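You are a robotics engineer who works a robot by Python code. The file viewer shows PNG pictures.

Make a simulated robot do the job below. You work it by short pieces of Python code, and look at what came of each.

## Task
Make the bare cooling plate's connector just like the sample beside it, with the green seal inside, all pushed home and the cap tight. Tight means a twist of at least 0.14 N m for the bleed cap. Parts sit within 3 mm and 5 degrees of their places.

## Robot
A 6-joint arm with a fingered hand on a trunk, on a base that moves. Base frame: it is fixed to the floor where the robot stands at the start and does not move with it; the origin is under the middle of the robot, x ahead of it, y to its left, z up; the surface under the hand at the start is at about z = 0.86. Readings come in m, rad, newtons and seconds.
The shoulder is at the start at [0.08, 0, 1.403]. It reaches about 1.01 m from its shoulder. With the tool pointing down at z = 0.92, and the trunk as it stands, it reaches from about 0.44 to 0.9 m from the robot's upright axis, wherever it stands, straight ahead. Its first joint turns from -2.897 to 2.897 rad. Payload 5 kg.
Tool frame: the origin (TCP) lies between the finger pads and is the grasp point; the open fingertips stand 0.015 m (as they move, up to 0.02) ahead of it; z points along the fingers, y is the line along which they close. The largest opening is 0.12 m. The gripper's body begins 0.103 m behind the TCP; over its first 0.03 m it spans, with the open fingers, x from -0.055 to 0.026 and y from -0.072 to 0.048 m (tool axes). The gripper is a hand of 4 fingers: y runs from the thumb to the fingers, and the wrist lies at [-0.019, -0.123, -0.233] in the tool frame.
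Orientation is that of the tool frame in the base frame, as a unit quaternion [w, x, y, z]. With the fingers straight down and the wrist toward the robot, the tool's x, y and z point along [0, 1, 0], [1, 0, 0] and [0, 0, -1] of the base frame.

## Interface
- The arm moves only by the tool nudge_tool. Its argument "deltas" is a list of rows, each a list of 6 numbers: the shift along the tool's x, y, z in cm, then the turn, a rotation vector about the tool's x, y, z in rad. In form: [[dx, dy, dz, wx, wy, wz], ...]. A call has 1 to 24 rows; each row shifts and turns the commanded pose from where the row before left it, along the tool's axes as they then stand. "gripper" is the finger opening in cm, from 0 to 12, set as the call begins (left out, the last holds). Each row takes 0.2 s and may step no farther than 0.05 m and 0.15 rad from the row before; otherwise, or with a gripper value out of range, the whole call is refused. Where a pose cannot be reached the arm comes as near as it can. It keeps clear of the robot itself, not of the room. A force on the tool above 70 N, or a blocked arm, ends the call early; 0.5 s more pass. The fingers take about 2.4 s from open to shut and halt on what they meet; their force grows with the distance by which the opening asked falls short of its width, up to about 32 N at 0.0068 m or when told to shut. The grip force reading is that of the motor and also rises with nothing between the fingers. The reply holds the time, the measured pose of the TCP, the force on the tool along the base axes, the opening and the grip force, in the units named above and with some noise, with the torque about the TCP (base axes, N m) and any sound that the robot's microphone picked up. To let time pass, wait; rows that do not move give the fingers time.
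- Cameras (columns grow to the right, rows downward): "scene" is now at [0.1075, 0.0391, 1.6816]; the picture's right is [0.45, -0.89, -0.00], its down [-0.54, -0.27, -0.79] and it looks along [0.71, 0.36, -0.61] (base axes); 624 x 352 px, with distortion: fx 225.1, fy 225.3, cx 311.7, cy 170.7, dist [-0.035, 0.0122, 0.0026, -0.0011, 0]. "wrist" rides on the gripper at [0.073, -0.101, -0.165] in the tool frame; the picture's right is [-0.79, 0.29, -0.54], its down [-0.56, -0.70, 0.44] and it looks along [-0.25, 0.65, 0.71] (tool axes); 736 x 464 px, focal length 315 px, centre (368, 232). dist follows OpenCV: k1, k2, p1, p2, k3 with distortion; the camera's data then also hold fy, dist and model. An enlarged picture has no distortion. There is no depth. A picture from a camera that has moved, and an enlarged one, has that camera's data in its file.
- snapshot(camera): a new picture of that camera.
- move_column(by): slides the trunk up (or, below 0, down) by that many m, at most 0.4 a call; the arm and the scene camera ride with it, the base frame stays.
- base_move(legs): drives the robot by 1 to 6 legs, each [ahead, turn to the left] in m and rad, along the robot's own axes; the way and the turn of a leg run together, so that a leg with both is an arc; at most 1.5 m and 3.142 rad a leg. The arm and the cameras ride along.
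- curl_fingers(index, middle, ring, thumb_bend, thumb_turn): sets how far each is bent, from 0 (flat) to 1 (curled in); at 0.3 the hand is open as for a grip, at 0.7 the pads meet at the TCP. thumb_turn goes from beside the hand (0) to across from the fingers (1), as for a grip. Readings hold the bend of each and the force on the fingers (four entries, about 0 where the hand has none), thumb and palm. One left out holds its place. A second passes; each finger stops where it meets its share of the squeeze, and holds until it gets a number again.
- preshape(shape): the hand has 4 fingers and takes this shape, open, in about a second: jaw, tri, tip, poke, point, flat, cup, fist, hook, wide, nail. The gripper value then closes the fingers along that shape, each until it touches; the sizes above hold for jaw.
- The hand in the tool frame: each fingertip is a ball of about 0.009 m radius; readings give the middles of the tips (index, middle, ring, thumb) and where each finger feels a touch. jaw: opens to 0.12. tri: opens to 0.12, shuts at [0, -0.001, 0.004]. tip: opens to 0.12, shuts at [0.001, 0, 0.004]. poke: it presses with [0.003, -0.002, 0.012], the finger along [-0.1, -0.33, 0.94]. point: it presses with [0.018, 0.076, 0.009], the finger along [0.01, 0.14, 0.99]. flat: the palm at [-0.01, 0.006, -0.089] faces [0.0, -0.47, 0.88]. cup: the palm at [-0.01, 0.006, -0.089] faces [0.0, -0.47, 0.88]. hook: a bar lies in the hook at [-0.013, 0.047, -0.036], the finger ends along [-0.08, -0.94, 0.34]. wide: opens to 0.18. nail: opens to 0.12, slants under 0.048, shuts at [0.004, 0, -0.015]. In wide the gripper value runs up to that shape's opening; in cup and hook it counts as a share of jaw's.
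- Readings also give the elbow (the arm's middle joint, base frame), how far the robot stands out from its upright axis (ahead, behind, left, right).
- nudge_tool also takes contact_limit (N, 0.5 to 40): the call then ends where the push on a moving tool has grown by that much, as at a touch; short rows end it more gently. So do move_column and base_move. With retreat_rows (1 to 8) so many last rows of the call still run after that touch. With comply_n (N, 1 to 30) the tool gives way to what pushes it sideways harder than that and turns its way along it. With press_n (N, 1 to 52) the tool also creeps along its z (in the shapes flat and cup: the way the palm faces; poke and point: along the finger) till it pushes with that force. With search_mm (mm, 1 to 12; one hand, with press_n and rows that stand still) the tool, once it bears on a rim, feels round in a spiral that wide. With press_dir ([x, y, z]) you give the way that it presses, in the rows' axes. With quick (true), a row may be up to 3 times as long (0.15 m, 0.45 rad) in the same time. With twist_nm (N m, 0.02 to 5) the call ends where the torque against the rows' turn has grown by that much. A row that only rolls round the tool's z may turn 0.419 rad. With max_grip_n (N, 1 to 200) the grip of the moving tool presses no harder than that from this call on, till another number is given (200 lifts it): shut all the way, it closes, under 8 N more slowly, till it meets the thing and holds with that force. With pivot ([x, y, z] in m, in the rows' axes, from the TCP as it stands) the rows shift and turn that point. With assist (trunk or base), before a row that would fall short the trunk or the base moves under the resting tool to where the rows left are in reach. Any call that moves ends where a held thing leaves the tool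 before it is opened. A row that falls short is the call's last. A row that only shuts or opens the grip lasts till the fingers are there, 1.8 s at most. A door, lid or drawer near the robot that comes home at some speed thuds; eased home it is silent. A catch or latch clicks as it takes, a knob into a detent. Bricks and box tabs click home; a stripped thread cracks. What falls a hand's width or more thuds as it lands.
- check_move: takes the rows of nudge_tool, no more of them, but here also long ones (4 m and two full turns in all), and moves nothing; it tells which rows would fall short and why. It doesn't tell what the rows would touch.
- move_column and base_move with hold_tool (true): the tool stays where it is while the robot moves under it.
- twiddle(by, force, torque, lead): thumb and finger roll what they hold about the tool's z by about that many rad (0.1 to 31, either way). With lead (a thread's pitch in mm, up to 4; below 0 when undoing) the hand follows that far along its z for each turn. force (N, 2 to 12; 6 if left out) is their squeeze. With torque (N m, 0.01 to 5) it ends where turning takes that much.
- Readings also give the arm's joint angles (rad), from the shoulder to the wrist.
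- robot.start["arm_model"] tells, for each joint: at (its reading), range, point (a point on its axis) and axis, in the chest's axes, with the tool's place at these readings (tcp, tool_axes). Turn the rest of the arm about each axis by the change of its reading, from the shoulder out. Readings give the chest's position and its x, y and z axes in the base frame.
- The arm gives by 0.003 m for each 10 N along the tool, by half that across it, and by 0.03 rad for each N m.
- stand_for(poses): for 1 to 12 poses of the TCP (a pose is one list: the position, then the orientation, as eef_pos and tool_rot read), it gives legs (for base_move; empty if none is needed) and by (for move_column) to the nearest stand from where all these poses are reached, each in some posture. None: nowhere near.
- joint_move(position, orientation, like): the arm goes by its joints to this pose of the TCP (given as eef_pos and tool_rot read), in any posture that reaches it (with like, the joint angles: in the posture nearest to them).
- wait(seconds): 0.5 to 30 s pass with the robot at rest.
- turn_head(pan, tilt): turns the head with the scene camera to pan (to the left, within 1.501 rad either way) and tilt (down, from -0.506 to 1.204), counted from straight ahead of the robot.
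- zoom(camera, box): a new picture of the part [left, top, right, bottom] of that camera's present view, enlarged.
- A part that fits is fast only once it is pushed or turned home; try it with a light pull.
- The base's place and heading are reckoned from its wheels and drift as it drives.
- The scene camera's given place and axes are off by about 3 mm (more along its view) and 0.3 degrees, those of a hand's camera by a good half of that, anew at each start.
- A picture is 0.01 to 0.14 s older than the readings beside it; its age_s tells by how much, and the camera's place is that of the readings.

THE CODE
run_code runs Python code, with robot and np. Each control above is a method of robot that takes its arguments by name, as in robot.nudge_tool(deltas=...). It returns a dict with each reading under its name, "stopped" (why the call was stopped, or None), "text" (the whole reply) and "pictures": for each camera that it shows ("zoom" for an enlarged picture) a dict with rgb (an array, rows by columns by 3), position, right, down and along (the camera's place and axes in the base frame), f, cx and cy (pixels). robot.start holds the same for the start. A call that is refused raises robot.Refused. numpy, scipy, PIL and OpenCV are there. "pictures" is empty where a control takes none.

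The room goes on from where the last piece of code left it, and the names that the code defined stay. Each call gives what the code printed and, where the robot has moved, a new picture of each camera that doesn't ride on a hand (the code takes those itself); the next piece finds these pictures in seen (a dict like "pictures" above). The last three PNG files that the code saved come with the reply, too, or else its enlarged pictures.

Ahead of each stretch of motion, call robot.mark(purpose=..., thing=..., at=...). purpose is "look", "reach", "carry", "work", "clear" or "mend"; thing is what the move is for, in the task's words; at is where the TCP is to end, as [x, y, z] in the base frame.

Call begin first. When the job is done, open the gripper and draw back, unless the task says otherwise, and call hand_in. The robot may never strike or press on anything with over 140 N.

Request:
begin()

```text
The code runs in /workdir/runs/start0.
t: 0.0
eef_pos: [0.6606, -0.2703, 1.206]
tool_rot: [0.0, 0.707, 0.707, 0.0]
ft_force: [0.5, -0.4, -0.3]
torque: [0.03, -0.03, -0.01]
grip_width: 0.1196
grip_force: 0.0
shape: jaw
bend: [0.3, 0.3, 0.3, 0.3, 0.97]
finger forces: [0.1, 0.0, 0.1, 0.0, 0.1, 0.1]
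fingertips: [[0.0077, 0.0682, 0.0039], [-0.0143, 0.0683, 0.0049], [-0.0356, 0.0688, -0.0001], [-0.0001, -0.0692, 0.0022]]
joint angles: [0.564, 0.862, 0.0, 1.738, 0.363, -2.007, -0.309]
elbow: [0.3618, -0.1789, 1.1661]
trunk travel left (down, up): [-0.683, 0.157]
robot x, y, heading: [0.0007, -0.0027, -0.001]
stands out: [0.753, 0.296, 0.338, 0.34]
chest position: [0.0008, -0.0001, 1.4025]
chest axes: [[1.0, 0.0, -0.0001], [0.0, 1.0, 0.0001], [0.0001, -0.0001, 1.0]]
head pan, tilt: [0.471, 0.653]
at 0 s; pictures: scene
```

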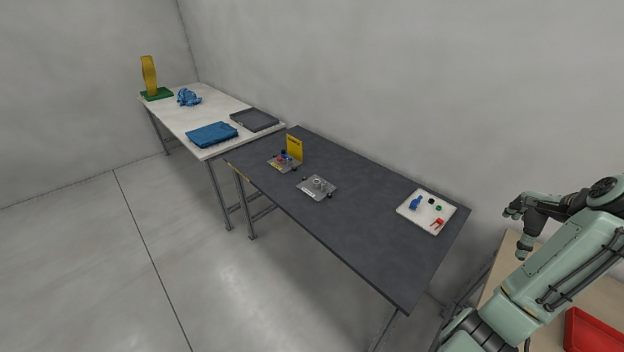

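```python
import numpy as np, cv2
from PIL import Image
print(robot.start.keys())
print({k:(v if k!='pictures' else None) for k,v in robot.start.items() if k!='text'})
p=robot.start['pictures']['scene']
print({k:v for k,v in p.items() if k!='rgb'})
z1=robot.zoom(camera='scene',box=[255,125,350,210])
z2=robot.zoom(camera='scene',box=[385,180,470,245])
for z in (z1,z2):
    print({k:(v if k!='rgb' else v.shape) for k,v in z['pictures']['zoom'].items()})
```

```text
dict_keys(['stopped', 'text', 't', 'eef_pos', 'tool_rot', 'ft_force', 'torque', 'grip_width', 'grip_force', 'shape', 'bend', 'finger forces', 'fingertips', 'joint angles', 'elbow', 'trunk travel left (down, up)', 'robot x, y, heading', 'stands out', 'chest position', 'chest axes', 'head pan, tilt', 'pictures', 'arm_model'])
{'stopped': None, 't': 0.0, 'eef_pos': [0.6606, -0.2703, 1.206], 'tool_rot': [0.0, 0.707, 0.707, 0.0], 'ft_force': [0.5, -0.4, -0.3], 'torque': [0.03, -0.03, -0.01], 'grip_width': 0.1196, 'grip_force': 0.0, 'shape': 'jaw', 'bend': [0.3, 0.3, 0.3, 0.3, 0.97], 'finger forces': [0.1, 0.0, 0.1, 0.0, 0.1, 0.1], 'fingertips': [[0.0077, 0.0682, 0.0039], [-0.0143, 0.0683, 0.0049], [-0.0356, 0.0688, -0.0001], [-0.0001, -0.0692, 0.0022]], 'joint angles': [0.564, 0.862, 0.0, 1.738, 0.363, -2.007, -0.309], 'elbow': [0.3618, -0.1789, 1.1661], 'trunk travel left (down, up)': [-0.683, 0.157], 'robot x, y, heading': [0.0007, -0.0027, -0.001], 'stands out': [0.753, 0.296, 0.338, 0.34], 'chest position': [0.0008, -0.0001, 1.4025], 'chest axes': [[1.0, 0.0, -0.0001], [0.0, 1.0, 0.0001], [0.0001, -0.0001, 1.0]], 'head pan, tilt': [0.471, 0.653], 'pictures': None, 'arm_model': {'at': [0.56392, 0.86149, 0.0, 1.73852, 0.3625, -2.00661, -0.30892], 'range': [[-2.86234, 2.86234], [-1.15192, 2.16421], [0.0, 0.0], [0.03491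, 2.56563], [-2.86234, 2.86234], [-2.00713, 2.00713], [-3.00197, 3.00197]], 'point': [[0.0798, 0.0002, 0.1051], [0.0799, 0.0002, 0.0001], [0.1582, -0.0494, -0.0795], [0.3623, -0.1785, -0.2356], [0.4377, -0.2262, -0.1624], [0.5384, -0.2898, 0.0357], [0.5805, -0.2898, -0.0202]], 'axis': [[0.0001, -0.0001, -1.0], [-0.5345, -0.8452, 0.0], [0.0, 0.0, 0.0], [-0.5345, -0.8452, 0.0], [0.4356, -0.2754, 0.857], [-0.2429, -0.9527, -0.1827], [0.6018, -0.0003, -0.7986]], 'slides': [False, False, False, False, False, False, False], 'tcp': [0.6613, -0.2704, -0.1973], 'tool_axes': [[0.0001, 1.0, -0.0002], [1.0, -0.0001, 0.0], [0.0, -0.0002, -1.0]]}}
{'position': array([0.1075, 0.0391, 1.6816]), 'right': array([ 4.533e-01, -8.914e-01, -1.000e-04]), 'down': array([-0.5409, -0.2749, -0.7949]), 'along': array([ 0.7085,  0.3604, -0.6068]), 'f': 225.1, 'cx': 311.7, 'cy': 170.7, 'fy': 225.3, 'dist': array([-0.035 ,  0.0122,  0.0026, -0.0011,  0.    ]), 'model': 'radial', 'age_s': 0.049}
{'position': array([0.1075, 0.0391, 1.6816]), 'right': array([ 4.533e-01, -8.914e-01, -1.000e-04]), 'down': array([-0.5409, -0.2749, -0.7949]), 'along': array([ 0.7085,  0.3604, -0.6068]), 'f': 926.1, 'cx': 349.7, 'cy': 188.6, 'age_s': 0.049, 'rgb': (350, 624, 3)}
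{'position': array([0.1075, 0.0391, 1.6816]), 'right': array([ 4.533e-01, -8.914e-01, -1.000e-04]), 'down': array([-0.5409, -0.2749, -0.7949]), 'along': array([ 0.7085,  0.3604, -0.6068]), 'f': 1194.4, 'cx': -311.1, 'cy': -48.6, 'age_s': 0.049, 'rgb': (350, 624, 3)}
at 0 s; pictures: 002_zoom.png, 003_zoom.png
```

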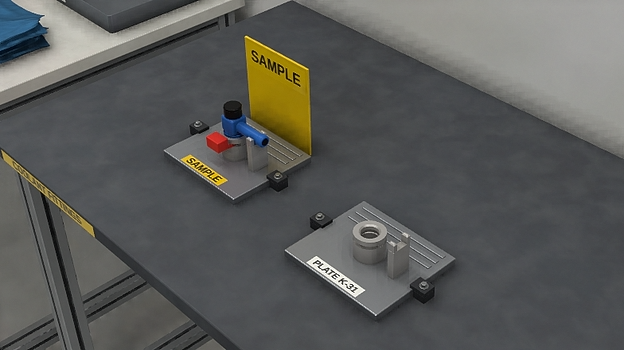

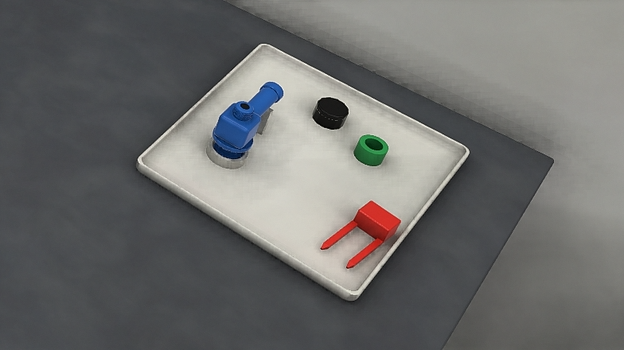

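```python
def zm(box,cam='scene',name=None,up=2):
    z=robot.zoom(camera=cam,box=box)['pictures']['zoom']
    if name:
        im=Image.fromarray(z['rgb']); im=im.resize((im.width*up,im.height*up),Image.LANCZOS); im.save(name)
    return z
a=zm([262,140,312,175],name='a.png')
b=zm([292,170,342,205],name='b.png')
c=zm([395,188,460,235],name='c.png')
for z in (a,b,c): print(z['f'],z['cx'],z['cy'],z['rgb'].shape)
```

```text
2245.0 558.7 307.0 (350, 624, 3)
2255.9 258.5 6.7 (350, 624, 3)
1654.9 -549.9 -127.0 (350, 624, 3)
at 0 s; pictures: a.png, b.png, c.png
```

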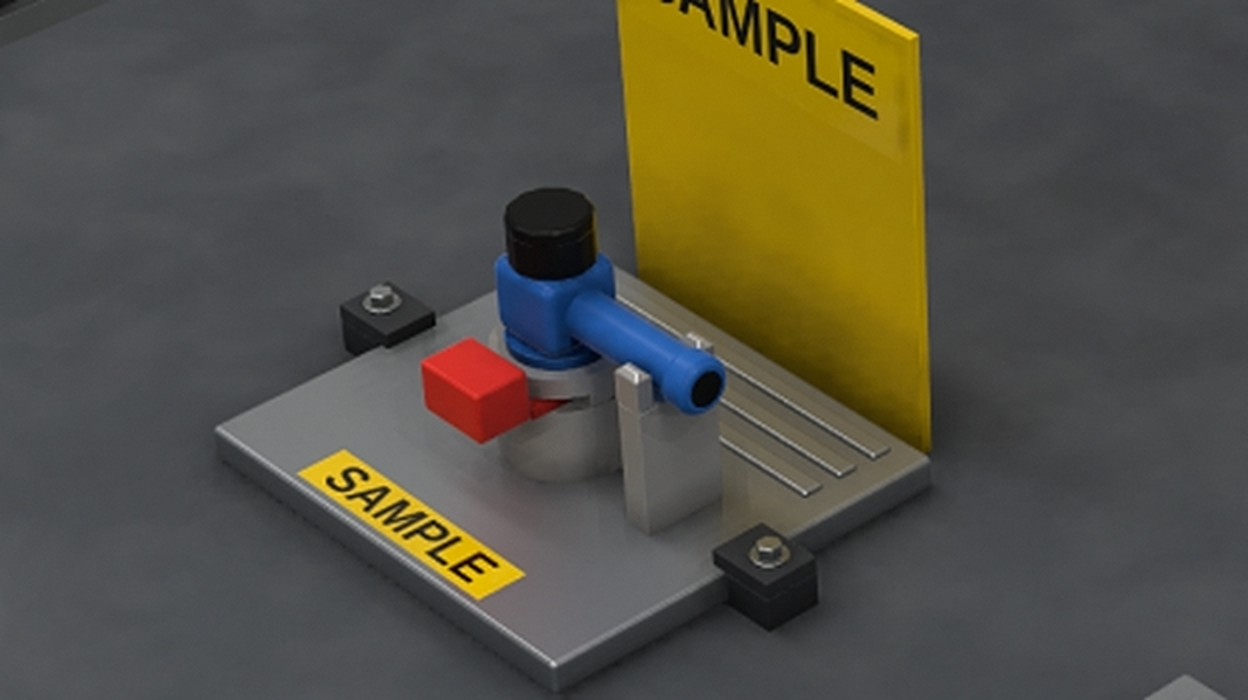

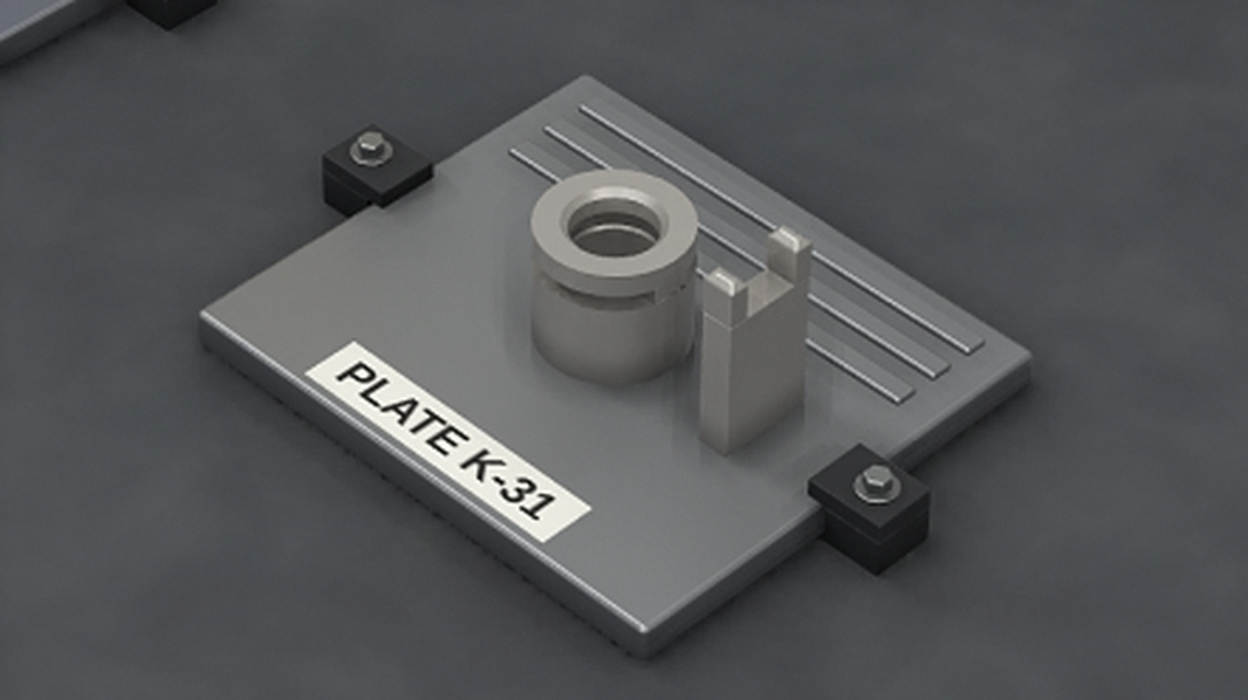

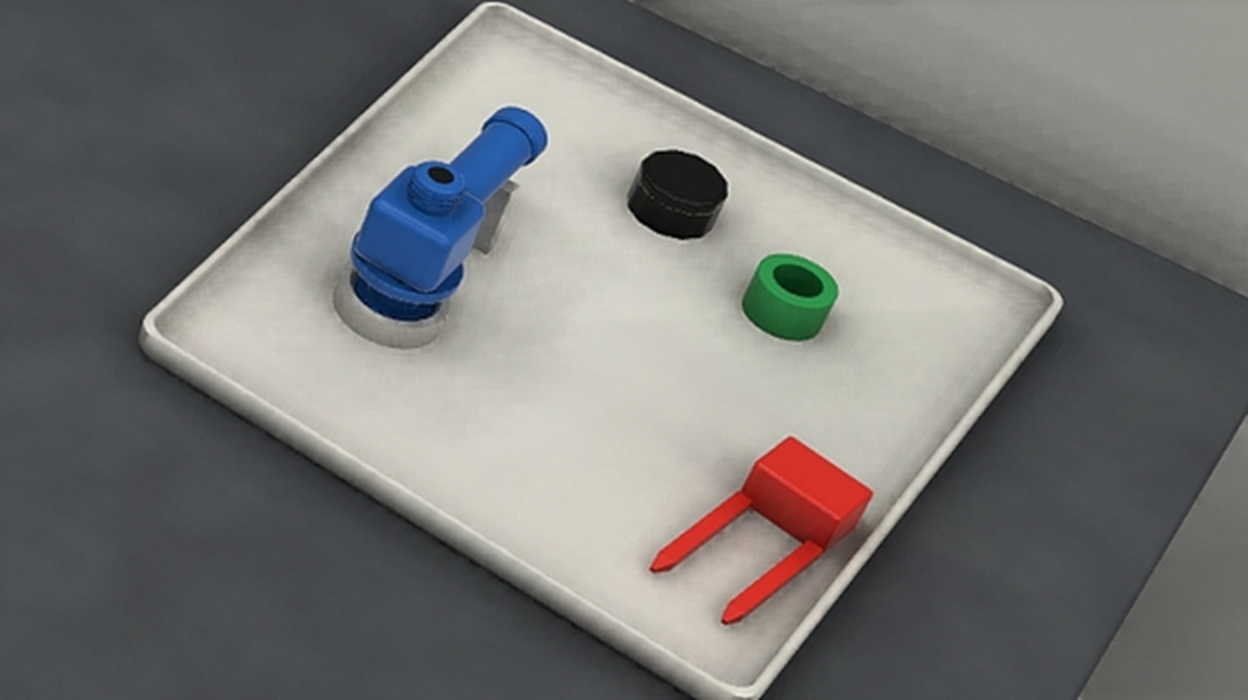

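```python
def ray(p,u,v):
    if 'dist' in p and p.get('dist') is not None and np.any(p['dist']):
        K=np.array([[p['f'],0,p['cx']],[0,p.get('fy',p['f']),p['cy']],[0,0,1]])
        xy=cv2.undistortPoints(np.array([[[u,v]]],float),K,np.array(p['dist']))[0,0]
    else:
        xy=((u-p['cx'])/p['f'],(v-p['cy'])/p.get('fy',p['f']))
    d=p['right']*xy[0]+p['down']*xy[1]+p['along']
    return np.array(p['position']),d/np.linalg.norm(d)
def onz(p,u,v,z):
    o,d=ray(p,u,v); return o+d*(z-o[2])/d[2]
def proj(p,X):
    X=np.atleast_2d(X)-p['position']
    c=np.stack([X@p['right'],X@p['down'],X@p['along']],1)
    if 'dist' in p and p.get('dist') is not None and np.any(p['dist']):
        K=np.array([[p['f'],0,p['cx']],[0,p.get('fy',p['f']),p['cy']],[0,0,1]])
        return cv2.projectPoints(c,np.zeros(3),np.zeros(3),K,np.array(p['dist']))[0][:,0]
    return np.stack([p['f']*c[:,0]/c[:,2]+p['cx'],p['f']*c[:,1]/c[:,2]+p['cy']],1)
np.set_printoptions(precision=4,suppress=True)
S0=robot.start['pictures']['scene']
for n,uv in dict(nearR=(408,313),farR=(471,209),nearL=(222,157),farL=(297,125),plate=(317,186),sample=(285,162),tray=(426,211),woodcorner=(507,230)).items():
    print(n,onz(S0,*uv,0.86))
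for n,uv in dict(leg1=(250,238),leg2=(228,229),wall=(170,150)).items():
    print(n,onz(S0,*uv,0.0))
big=Image.fromarray(S0['rgb']).resize((1872,1056),Image.LANCZOS); big.save('s.png')
```

```text
nearR [ 0.5201 -0.1103  0.86  ]
farR [ 1.1492 -0.3241  0.86  ]
nearL [0.9328 1.1203 0.86  ]
farL [1.5638 0.9153 0.86  ]
plate [0.9561 0.4379 0.86  ]
sample [1.0711 0.7191 0.86  ]
tray [ 1.0321 -0.1212  0.86  ]
woodcorner [ 1.0773 -0.4668  0.86  ]
leg1 [0.9477 1.0805 0.    ]
leg2 [0.9328 1.3254 0.    ]
wall [1.596  3.0531 0.    ]
at 0 s; pictures: s.png
```

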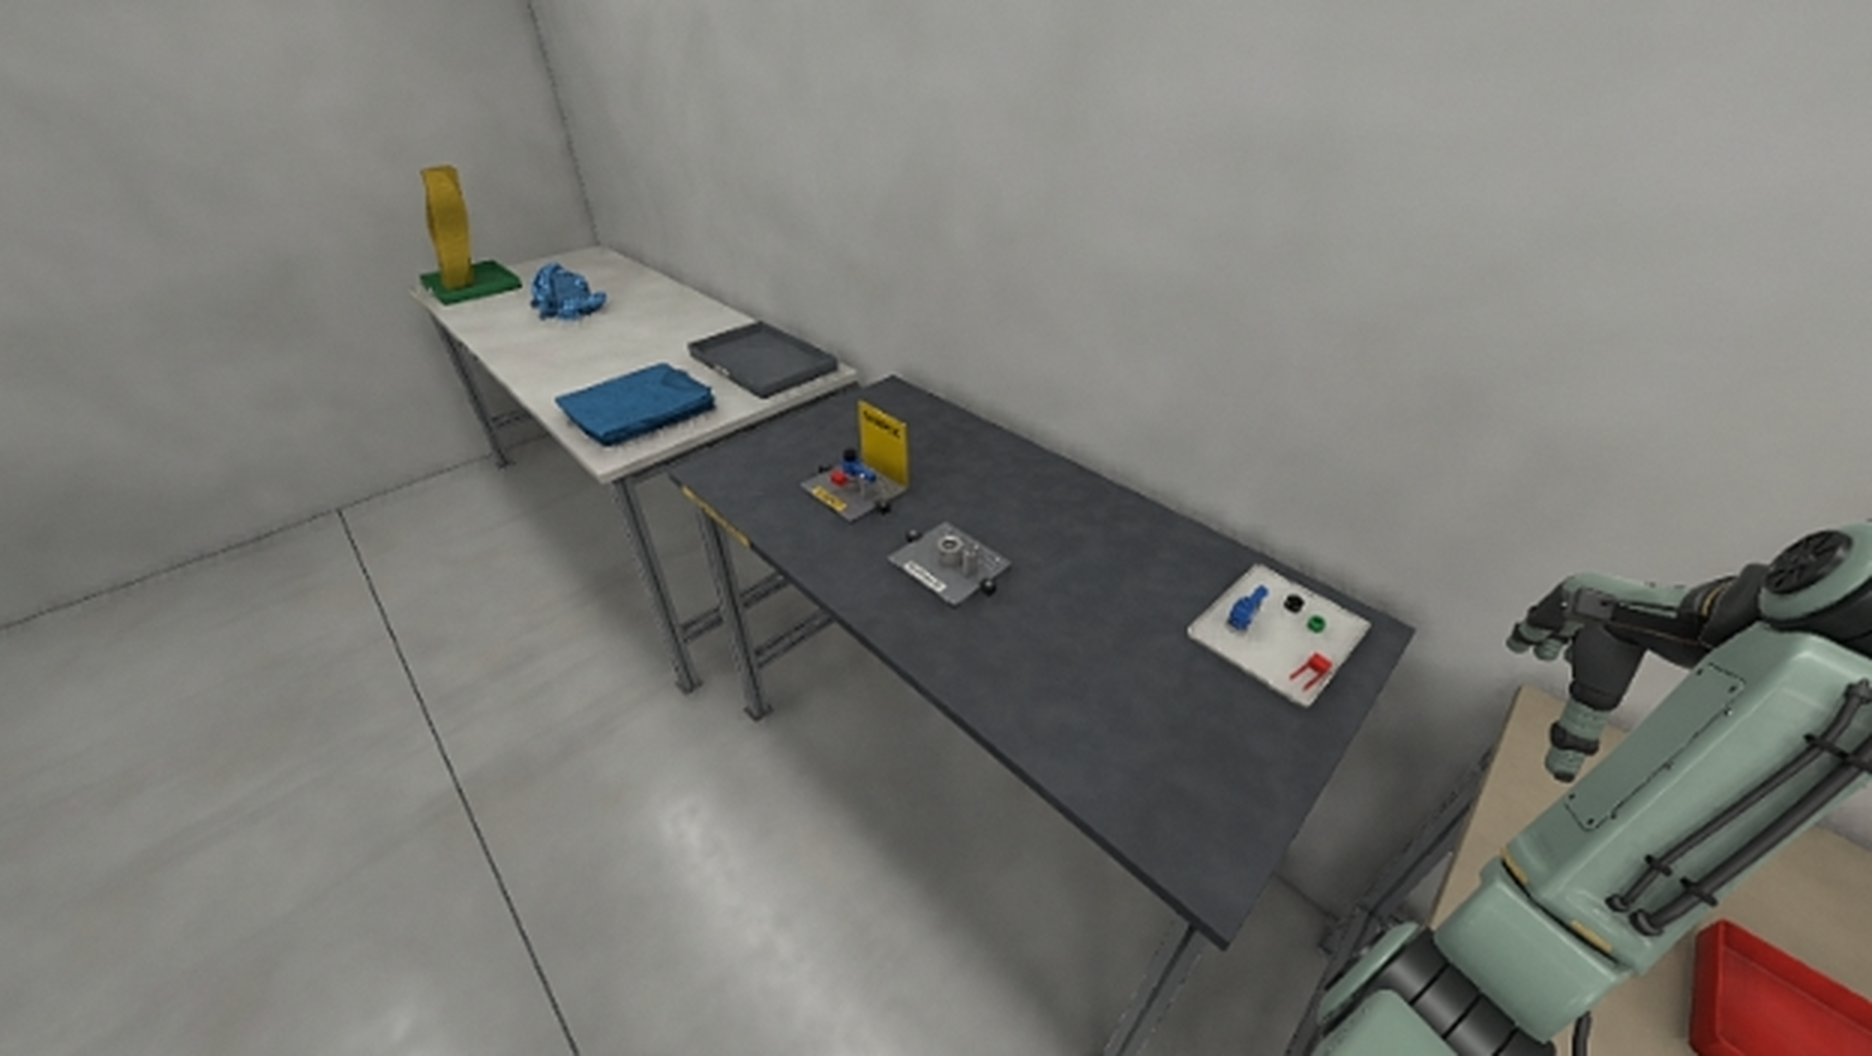

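```python
def P(z,u,v,h,up=2): return onz(z,(u+0.5)/up-0.5,(v+0.5)/up-0.5,h)
T=0.86
print('plate corners'); pc=[P(b,*uv,T+0.01) for uv in [(200,316),(645,632),(1032,352),(585,74)]]
for i in range(4): d=pc[(i+1)%4]-pc[i]; print(pc[i],np.linalg.norm(d),np.degrees(np.arctan2(d[1],d[0])))
print('sample corners'); sc=[P(a,*uv,T+0.01) for uv in [(216,431),(555,665),(932,459)]]
for i in range(2): d=sc[i+1]-sc[i]; print(sc[i],np.linalg.norm(d),np.degrees(np.arctan2(d[1],d[0])))
print('tray'); tc=[P(c,*uv,T+0.01) for uv in [(138,325),(745,700),(1065,297),(490,0)]]
for i in range(4): d=tc[(i+1)%4]-tc[i]; print(tc[i],np.linalg.norm(d),np.degrees(np.arctan2(d[1],d[0])))
print('socket top',P(b,614,220,T+0.045),np.linalg.norm(P(b,531,220,T+0.045)-P(b,698,220,T+0.045)))
print('seal',P(c,797,279,T+0.018),np.linalg.norm(P(c,758,272,T+0.018)-P(c,837,286,T+0.018)))
print('cap',P(c,683,178,T+0.018),np.linalg.norm(P(c,640,170,T+0.018)-P(c,728,186,T+0.018)))
e0=P(c,440,177,T+0.065);print('elbow top',e0)
s0=P(c,465,185,T+0.048);s1=P(c,520,125,T+0.048);d=s1-s0;print(s0,s1,np.degrees(np.arctan2(d[1],d[0])))
k0=P(c,745,497,T+0.007);k1=P(c,653,568,T+0.007);k2=P(c,815,545,T+0.007);k3=P(c,725,620,T+0.007)
print(k0,k1,k2,k3,np.degrees(np.arctan2(*(k1-k0)[[1,0]])),np.linalg.norm(k1-k0),np.linalg.norm(k3-k1))
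w=robot.snapshot(camera='wrist')['pictures']['wrist']; Image.fromarray(w['rgb']).save('w.png')
print({k:v for k,v in w.items() if k!='rgb'})
```

```text
plate corners
[0.895  0.5368 0.87  ] 0.16895616040371322 -108.46993750631948
[0.8414 0.3765 0.87  ] 0.15022497331426263 -18.380639404609003
[0.984  0.3291 0.87  ] 0.17027385122116398 71.39565873882476
[1.0383 0.4905 0.87  ] 0.15063220574067315 162.12015974973068
sample corners
[1.0113 0.8173 0.87  ] 0.16847545035379696 -108.28792198079633
[0.9585 0.6574 0.87  ] 0.14965974094215714 -18.819104460396243
tray
[0.9601 0.0164 0.87  ] 0.19946551452869235 -110.74929130593138
[ 0.8894 -0.1702  0.87  ] 0.23859600873452952 -20.9429849112083
[ 1.1122 -0.2554  0.87  ] 0.19964957665707286 69.28134948287266
[ 1.1829 -0.0687  0.87  ] 0.23848868880609186 159.10114132288075
socket top [0.9449 0.4361 0.905 ] 0.044698330364106524
seal [ 1.0713 -0.1737  0.878 ] 0.02407462944748781
cap [ 1.1052 -0.1367  0.878 ] 0.027860116833103504
elbow top [ 1.0119 -0.0567  0.925 ]
[ 1.032  -0.0666  0.908 ] [ 1.0703 -0.0797  0.908 ] -18.85065848310691
[ 0.9752 -0.1665  0.867 ] [ 0.9323 -0.143   0.867 ] [ 0.9645 -0.1868  0.867 ] [ 0.9211 -0.1639  0.867 ] 151.31084065890644 0.04892034113433655 0.0237082253928379
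{'position': array([ 0.559 , -0.1984,  1.3724]), 'right': array([ 0.2873, -0.7898,  0.5419]), 'down': array([-0.701 , -0.5589, -0.443 ]), 'along': array([ 0.6528, -0.2526, -0.7142]), 'f': 315.0, 'cx': 368.0, 'cy': 232.0, 'age_s': 0.037}
at 0 s; pictures: w.png
```

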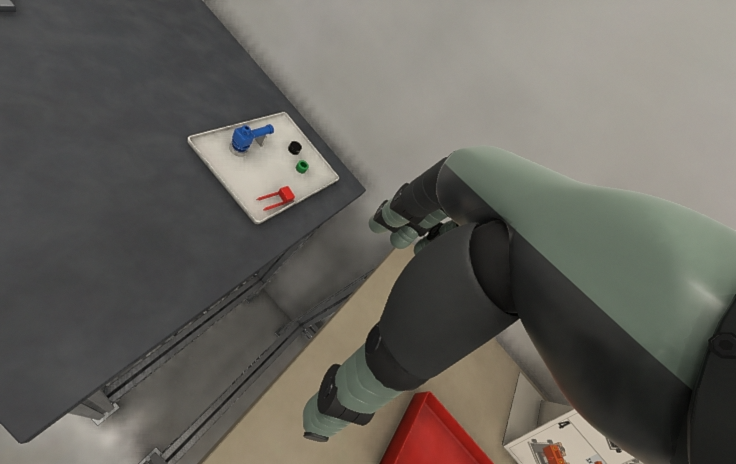

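```python
W0=w
d1=zm([215,110,325,180],'wrist','a.png')
d2=zm([235,170,320,224],'wrist','b.png')
d3=zm([222,115,285,160],'wrist','c.png')
for z in (d1,d2,d3): print(z['f'],z['cx'],z['cy'],z['rgb'].shape)
```

```text
2088.0 1017.6 808.7 (464, 736, 3)
2706.6 1145.6 532.7 (464, 736, 3)
3248.0 1548.6 1206.4 (464, 736, 3)
at 0 s; pictures: a.png, b.png, c.png
```

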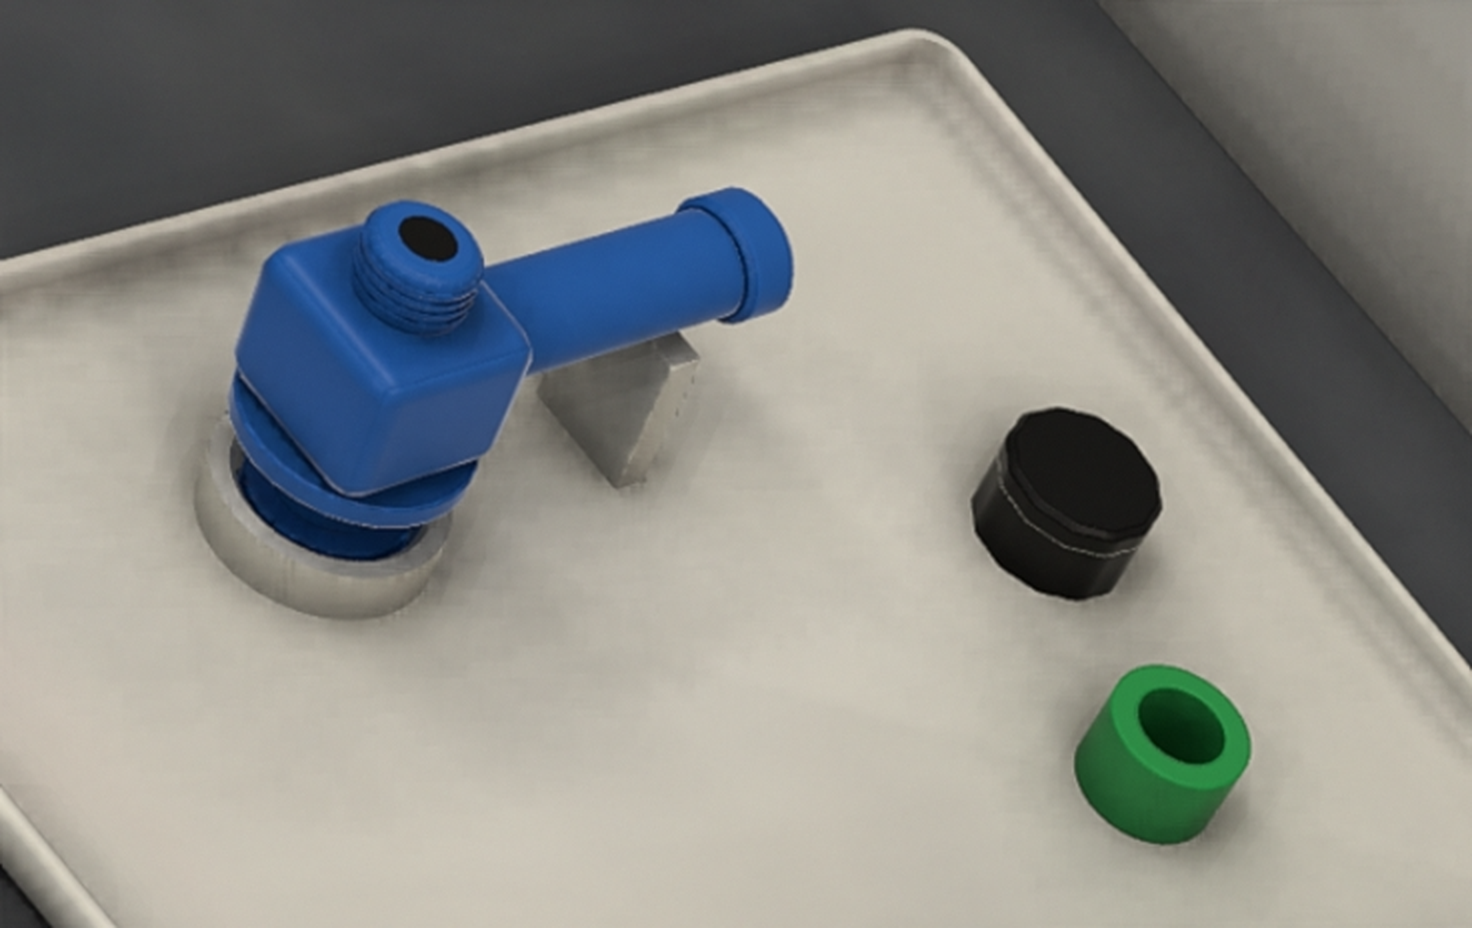

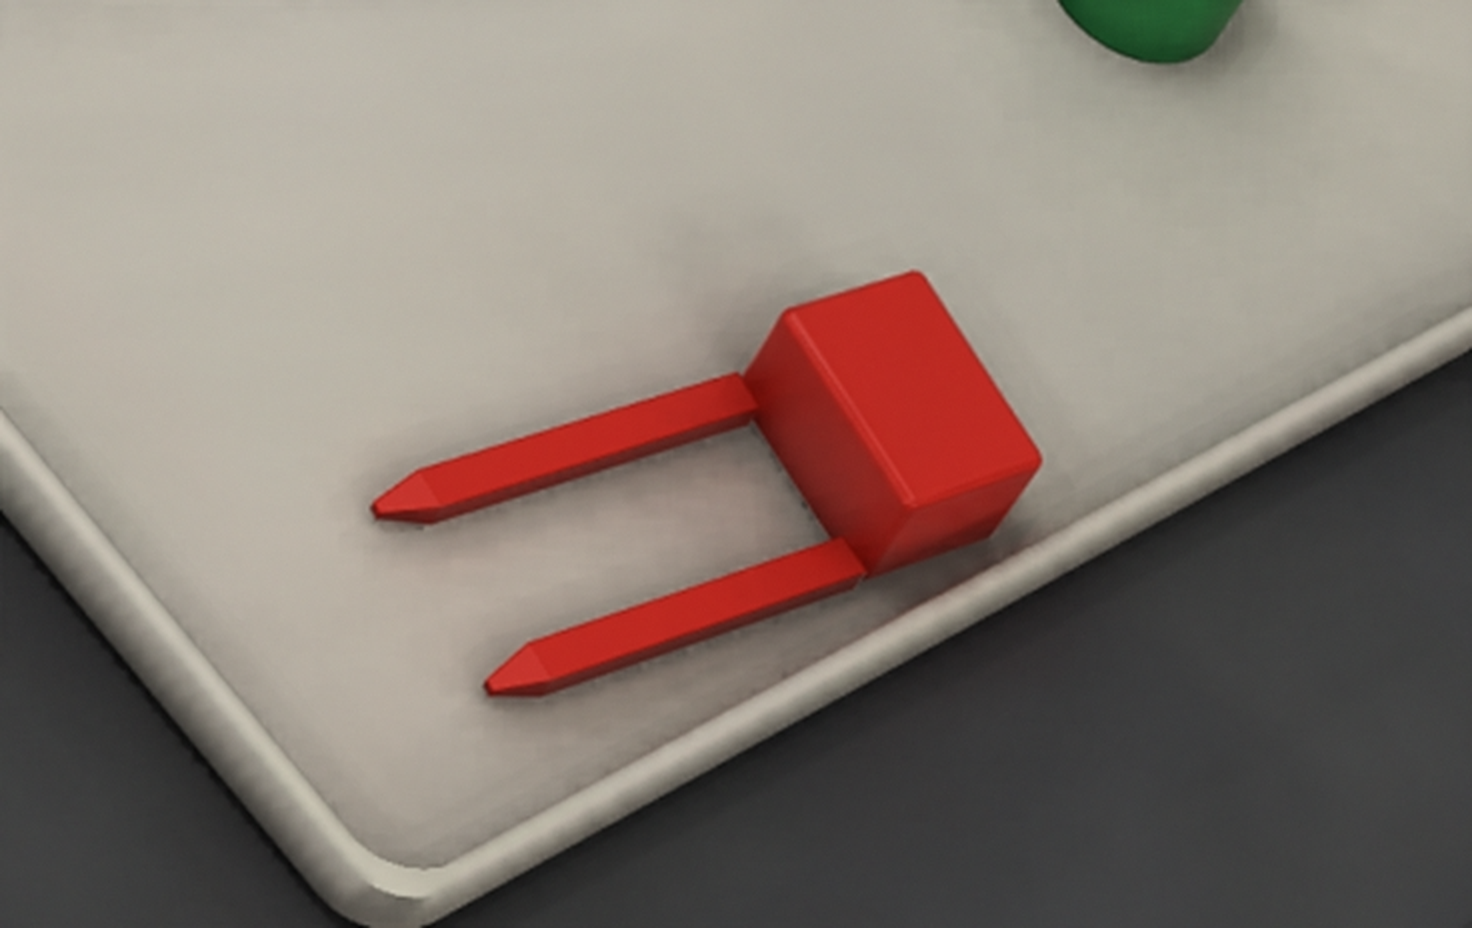

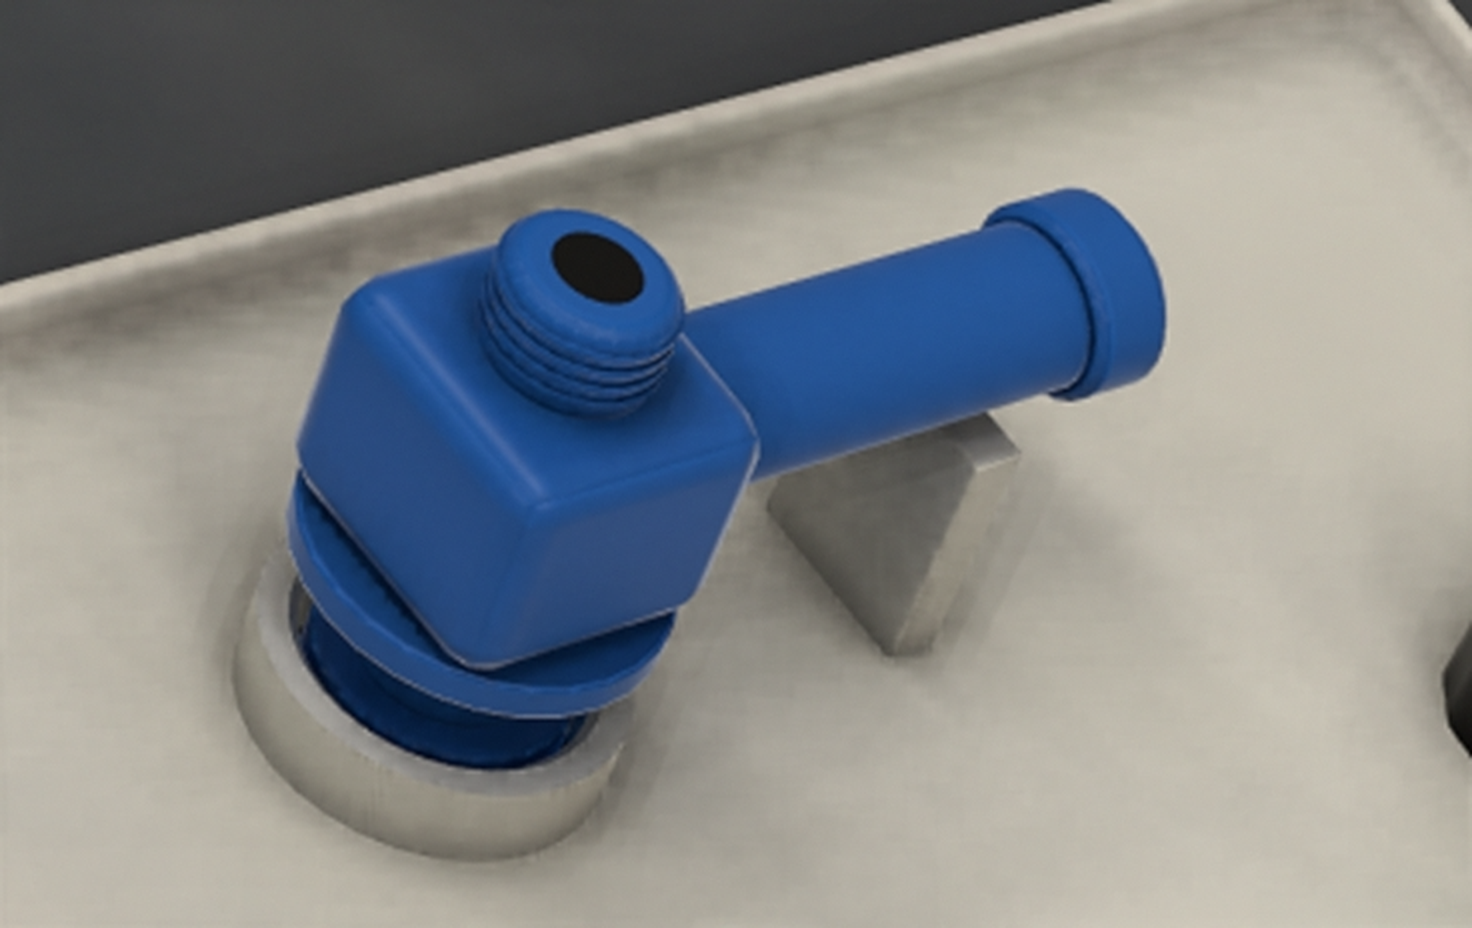

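```python
def R2(z,u,v,up=2): return ray(z,(u+0.5)/up-0.5,(v+0.5)/up-0.5)
def tri(*rays):
    A=np.zeros((3,3));B=np.zeros(3)
    for o,d in rays:
        M=np.eye(3)-np.outer(d,d);A+=M;B+=M@o
    X=np.linalg.solve(A,B)
    return X,[round(1000*np.linalg.norm(np.cross(X-o,d)),1) for o,d in rays]
pts=dict(
 etop=(R2(c,440,177),R2(d3,597,267)),
 seal=(R2(c,797,279),R2(d1,1181,726)),
 cap=(R2(c,684,177),R2(d1,1084,470)),
 tipL=(R2(c,653,569),R2(d2,374,511)),
 tipR=(R2(c,724,621),R2(d2,487,689)),
 h_farL=(R2(c,791,437),R2(d2,918,270)),
 h_farR=(R2(c,872,492),R2(d2,1042,460)),
 h_nearR=(R2(c,838,520),R2(d2,911,505)),
 h_nearL=(R2(c,756,463),R2(d2,786,312)),
 h_nearRb=(R2(c,823,551),R2(d2,866,577)),
)
X0={}
for k,v in pts.items():
    X0[k],e=tri(*v);print(k,X0[k],e)
print(np.linalg.norm(X0['h_farL']-X0['h_farR']),np.linalg.norm(X0['h_nearR']-X0['h_farR']),np.linalg.norm(X0['tipL']-X0['tipR']))
from scipy.spatial.transform import Rotation as Rot
from scipy.optimize import least_squares
AM=robot.start['arm_model']
def fk(q,full=False):
    R=np.eye(3);t=np.zeros(3);pts=[]
    for i in range(7):
        ax=np.array(AM['axis'][i]);pt=np.array(AM['point'][i])
        pts.append(R@pt+t)
        if not ax.any(): continue
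        Ri=Rot.from_rotvec(ax/np.linalg.norm(ax)*(q[i]-AM['at'][i])).as_matrix()
        t=t+R@(pt-Ri@pt);R=R@Ri
    p=R@np.array(AM['tcp'])+t; Rt=R@np.array(AM['tool_axes']).T
    return (p,Rt,pts) if full else (p,Rt)
LO=np.array([r[0] for r in AM['range']]);HI=np.array([r[1] for r in AM['range']])
IDX=[0,1,3,4,5,6]
def ik(p,R,q0):
    def f(x):
        q=np.zeros(7);q[IDX]=x;pp,RR=fk(q)
        return np.r_[pp-p,0.3*Rot.from_matrix(RR@R.T).as_rotvec()]
    x0=np.clip(np.array(q0)[IDX],LO[IDX]+1e-4,HI[IDX]-1e-4)
    s=least_squares(f,x0,bounds=(LO[IDX],HI[IDX]))
    q=np.zeros(7);q[IDX]=s.x
    return q,np.linalg.norm(s.fun)
def Rdown(yaw):
    # tool y along heading yaw, z down
    y=np.array([np.cos(yaw),np.sin(yaw),0]);z=np.array([0,0,-1.]);return np.stack([np.cross(y,z),y,z],1)
print(fk(AM['at']))
```

```text
etop [ 1.0171 -0.0583  0.9169] [np.float64(3.0), np.float64(3.0)]
seal [ 1.0779 -0.1772  0.8678] [np.float64(3.9), np.float64(3.9)]
cap [ 1.1147 -0.1399  0.8667] [np.float64(3.4), np.float64(3.4)]
tipL [ 0.9321 -0.1459  0.8623] [np.float64(3.9), np.float64(3.9)]
tipR [ 0.92   -0.1666  0.8631] [np.float64(4.0), np.float64(4.0)]
h_farL [ 0.9958 -0.1775  0.8742] [np.float64(3.7), np.float64(3.7)]
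h_farR [ 0.9824 -0.2011  0.8746] [np.float64(3.9), np.float64(3.9)]
h_nearR [ 0.9652 -0.192   0.8751] [np.float64(3.8), np.float64(3.8)]
h_nearL [ 0.9793 -0.1684  0.874 ] [np.float64(3.8), np.float64(3.8)]
h_nearRb [ 0.9631 -0.1923  0.8623] [np.float64(4.1), np.float64(4.1)]
0.0271719226559415 0.01947575739792231 0.023996343018868983
(array([ 0.6613, -0.2704, -0.1973]), array([[ 0.0001,  1.    ,  0.    ],
       [ 1.    , -0.0001, -0.0002],
       [-0.0002,  0.    , -1.    ]]))
at 0 s; pictures: none, as the robot has not moved
```

```python
def quat(R):
    x,y,z,w=Rot.from_matrix(R).as_quat();return [w,x,y,z]
def Rq(q): return Rot.from_quat([q[1],q[2],q[3],q[0]]).as_matrix()
D=np.radians
poses={'seal':([1.075,-0.175,0.877],-30),'sock':([0.945,0.436,0.92],-18),'sockhi':([0.945,0.436,1.03],-18),'elb':([1.015,-0.058,0.905],71),'elbhi':([1.015,-0.058,1.0],71),
'clip':([0.98,-0.185,0.877],61),'cliphi':([0.98,-0.185,0.97],61),'clipin':([0.87,0.46,0.905],-108),'clipin2':([0.912,0.447,0.905],-108),'cap':([1.11,-0.138,0.877],-30),'capon':([0.945,0.436,0.95],-18)}
r=robot.stand_for(poses=[list(p)+quat(Rdown(D(y))) for p,y in poses.values()])
print(r)
nv=np.array([np.cos(D(-18.5)),np.sin(D(-18.5)),0]);lv=np.array([-nv[1],nv[0],0])
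def toChest(p,R,bx,hd,cz):
    Rb=Rot.from_euler('z',hd).as_matrix()
    return Rb.T@(np.array(p)-np.array([bx[0],bx[1],cz])),Rb.T@R,Rb
import time
t0=time.time()
for n_,l_,cz in [(0.2,0.45,1.40),(0.2,0.45,1.3),(0.2,0.35,1.3),(0.2,0.35,1.40),(0.15,0.35,1.3),(0.15,0.3,1.25)]:
    bx=n_*nv+l_*lv;hd=D(-18.5)
    print('---',n_,l_,cz)
    for k,(p,y) in poses.items():
        pc_,Rc,Rb=toChest(p,Rdown(D(y)),bx,hd,cz)
        q0=np.array(AM['at']);q0[0]=-np.arctan2(pc_[1],pc_[0]);q0[4]=0;q0[6]=0;q0[5]=-1
        q,e=ik(pc_,Rc,q0)
        el=fk(q,True)[2][3]
        print(k,np.round(q,2),round(e,4),'elbow z',round(el[2]+cz,3))
print(time.time()-t0)
```

```text
{'stopped': None, 'text': 'legs: None\nby: None', 'legs': None, 'by': None, 'pictures': {}}
--- 0.2 0.45 1.4
seal [ 0.38  1.08  0.    0.21  0.17 -0.62 -0.28] 0.0242 elbow z 1.244
sock [-0.6   0.2   0.    1.92 -0.34 -1.56  0.5 ] 0.0 elbow z 1.009
sockhi [-0.6   0.36  0.    2.07 -0.36 -1.85  0.39] 0.0 elbow z 1.032
elb [ 0.4   1.15  0.    0.21  0.59 -1.51 -2.03] 0.0555 elbow z 1.269
elbhi [ 0.4   1.27  0.    0.21  0.59 -1.65 -1.96] 0.0365 elbow z 1.315
clip [ 0.55  1.13  0.    0.21  0.59 -1.39 -2.04] 0.0973 elbow z 1.261
cliphi [ 0.56  1.24  0.    0.21  0.59 -1.52 -1.97] 0.0771 elbow z 1.305
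clipin [-0.77  0.37  0.    1.45 -0.6  -2.01  2.06] 0.0968 elbow z 1.034
clipin2 [-0.72  0.53  0.    1.21 -0.6  -2.01  2.05] 0.0753 elbow z 1.068
cap [ 0.31  1.08  0.    0.21  0.1  -0.61 -0.17] 0.028 elbow z 1.244
capon [-0.6   0.24  0.    1.97 -0.34 -1.64  0.47] 0.0 elbow z 1.013
--- 0.2 0.45 1.3
seal [ 0.38  1.13  0.    0.4   0.14 -0.9  -0.23] 0.0 elbow z 1.162
sock [-0.6   0.34  0.    2.06 -0.35 -1.82  0.4 ] 0.0 elbow z 0.929
sockhi [-0.6   0.51  0.    2.14 -0.4  -2.01  0.3 ] 0.021 elbow z 0.964
elb [ 0.4   1.27  0.    0.21  0.59 -1.65 -1.96] 0.0357 elbow z 1.217
elbhi [ 0.4   1.39  0.    0.21  0.61 -1.77 -1.89] 0.0255 elbow z 1.266
clip [ 0.56  1.25  0.    0.21  0.59 -1.53 -1.97] 0.0758 elbow z 1.208
cliphi [ 0.56  1.36  0.    0.21  0.6  -1.65 -1.9 ] 0.064 elbow z 1.254
clipin [-0.77  0.32  0.    1.72 -0.74 -2.01  1.87] 0.1556 elbow z 0.925
clipin2 [-0.72  0.47  0.    1.51 -0.73 -2.01  1.86] 0.1366 elbow z 0.955
cap [ 0.31  1.22  0.    0.21  0.09 -0.79 -0.16] 0.0007 elbow z 1.197
capon [-0.6   0.39  0.    2.09 -0.36 -1.9   0.37] 0.0 elbow z 0.938
--- 0.2 0.35 1.3
seal [ 0.25  0.93  0.    0.81  0.03 -1.1  -0.05] 0.0 elbow z 1.089
sock [-0.77  0.46  0.    1.85 -0.44 -1.79  0.55] 0.0 elbow z 0.953
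sockhi [-0.77  0.64  0.    1.92 -0.48 -2.01  0.43] 0.0031 elbow z 0.997
elb [ 0.28  1.26  0.    0.21  0.62 -1.63 -1.85] 0.0111 elbow z 1.213
elbhi [ 0.28  1.39  0.    0.21  0.63 -1.75 -1.77] 0.0003 elbow z 1.264
clip [ 0.45  1.24  0.    0.21  0.62 -1.54 -1.87] 0.0406 elbow z 1.203
cliphi [ 0.45  1.35  0.    0.21  0.62 -1.66 -1.8 ] 0.028 elbow z 1.25
clipin [-0.9   1.28  0.    0.03 -0.4  -2.01  2.45] 0.0847 elbow z 1.222
clipin2 [-0.85  1.3   0.    0.03 -0.43 -1.96  2.4 ] 0.0635 elbow z 1.229
cap [ 0.18  0.99  0.    0.7  -0.02 -1.04  0.03] 0.0 elbow z 1.108
capon [-0.77  0.51  0.    1.88 -0.45 -1.85  0.52] 0.0 elbow z 0.963
--- 0.2 0.35 1.4
seal [ 0.25  1.04  0.    0.3   0.04 -0.69 -0.07] 0.0 elbow z 1.227
sock [-0.77  0.35  0.    1.71 -0.43 -1.55  0.66] 0.0 elbow z 1.03
sockhi [-0.77  0.48  0.    1.86 -0.44 -1.81  0.54] 0.0 elbow z 1.056
elb [ 0.28  1.14  0.    0.21  0.62 -1.48 -1.93] 0.0317 elbow z 1.264
elbhi [ 0.28  1.26  0.    0.21  0.62 -1.62 -1.86] 0.0119 elbow z 1.311
clip [ 0.44  1.11  0.    0.21  0.62 -1.39 -1.95] 0.0631 elbow z 1.255
cliphi [ 0.45  1.23  0.    0.21  0.62 -1.53 -1.88] 0.0418 elbow z 1.299
clipin [-0.9   0.95  0.    0.45 -0.43 -2.01  2.42] 0.0591 elbow z 1.196
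clipin2 [-0.85  0.92  0.    0.57 -0.46 -2.01  2.33] 0.0349 elbow z 1.183
cap [ 0.18  1.08  0.    0.21 -0.03 -0.63  0.04] 0.0084 elbow z 1.243
capon [-0.77  0.37  0.    1.76 -0.43 -1.62  0.62] 0.0 elbow z 1.035
--- 0.15 0.35 1.3
seal [ 0.23  1.22  0.    0.21  0.02 -0.76 -0.04] 0.0113 elbow z 1.197
sock [-0.7   0.54  0.    1.71 -0.4  -1.71  0.53] 0.0 elbow z 0.97
sockhi [-0.7   0.71  0.    1.78 -0.42 -1.93  0.43] 0.0 elbow z 1.016
elb [ 0.26  1.27  0.    0.21  0.62 -1.55 -1.84] 0.0465 elbow z 1.218
elbhi [ 0.26  1.39  0.    0.21  0.63 -1.67 -1.77] 0.0364 elbow z 1.266
clip [ 0.42  1.25  0.    0.21  0.62 -1.46 -1.86] 0.0739 elbow z 1.207
cliphi [ 0.42  1.36  0.    0.21  0.62 -1.58 -1.79] 0.0617 elbow z 1.253
clipin [-0.84  1.3   0.    0.03 -0.43 -1.96  2.39] 0.0611 elbow z 1.23
clipin2 [-0.8   1.22  0.    0.25 -0.48 -2.01  2.29] 0.0406 elbow z 1.195
cap [ 0.16  1.22  0.    0.21 -0.04 -0.75  0.06] 0.0211 elbow z 1.196
capon [-0.7   0.58  0.    1.74 -0.4  -1.78  0.5 ] 0.0 elbow z 0.98
--- 0.15 0.3 1.25
seal [ 0.16  1.16  0.    0.48 -0.03 -1.    0.04] 0.0 elbow z 1.123
sock [-0.77  0.67  0.    1.62 -0.44 -1.78  0.55] 0.0 elbow z 0.956
sockhi [-0.77  0.85  0.    1.66 -0.47 -1.97  0.46] 0.0 elbow z 1.012
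elb [ 0.2   1.33  0.    0.21  0.63 -1.59 -1.75] 0.0316 elbow z 1.192
elbhi [ 0.2   1.46  0.    0.21  0.64 -1.71 -1.68] 0.0259 elbow z 1.242
clip [ 0.36  1.3   0.    0.21  0.63 -1.52 -1.77] 0.0521 elbow z 1.18
cliphi [ 0.37  1.42  0.    0.21  0.64 -1.63 -1.7 ] 0.0441 elbow z 1.227
clipin [-0.89  1.39  0.    0.03 -0.42 -2.01  2.41] 0.0407 elbow z 1.214
clipin2 [-0.85  1.4   0.    0.03 -0.44 -1.95  2.36] 0.0189 elbow z 1.218
cap [ 0.1   1.29  0.    0.21 -0.08 -0.84  0.14] 0.0065 elbow z 1.174
capon [-0.77  0.72  0.    1.64 -0.44 -1.83  0.53] 0.0 elbow z 0.969
5.659837961196899
at 0 s; pictures: scene
```

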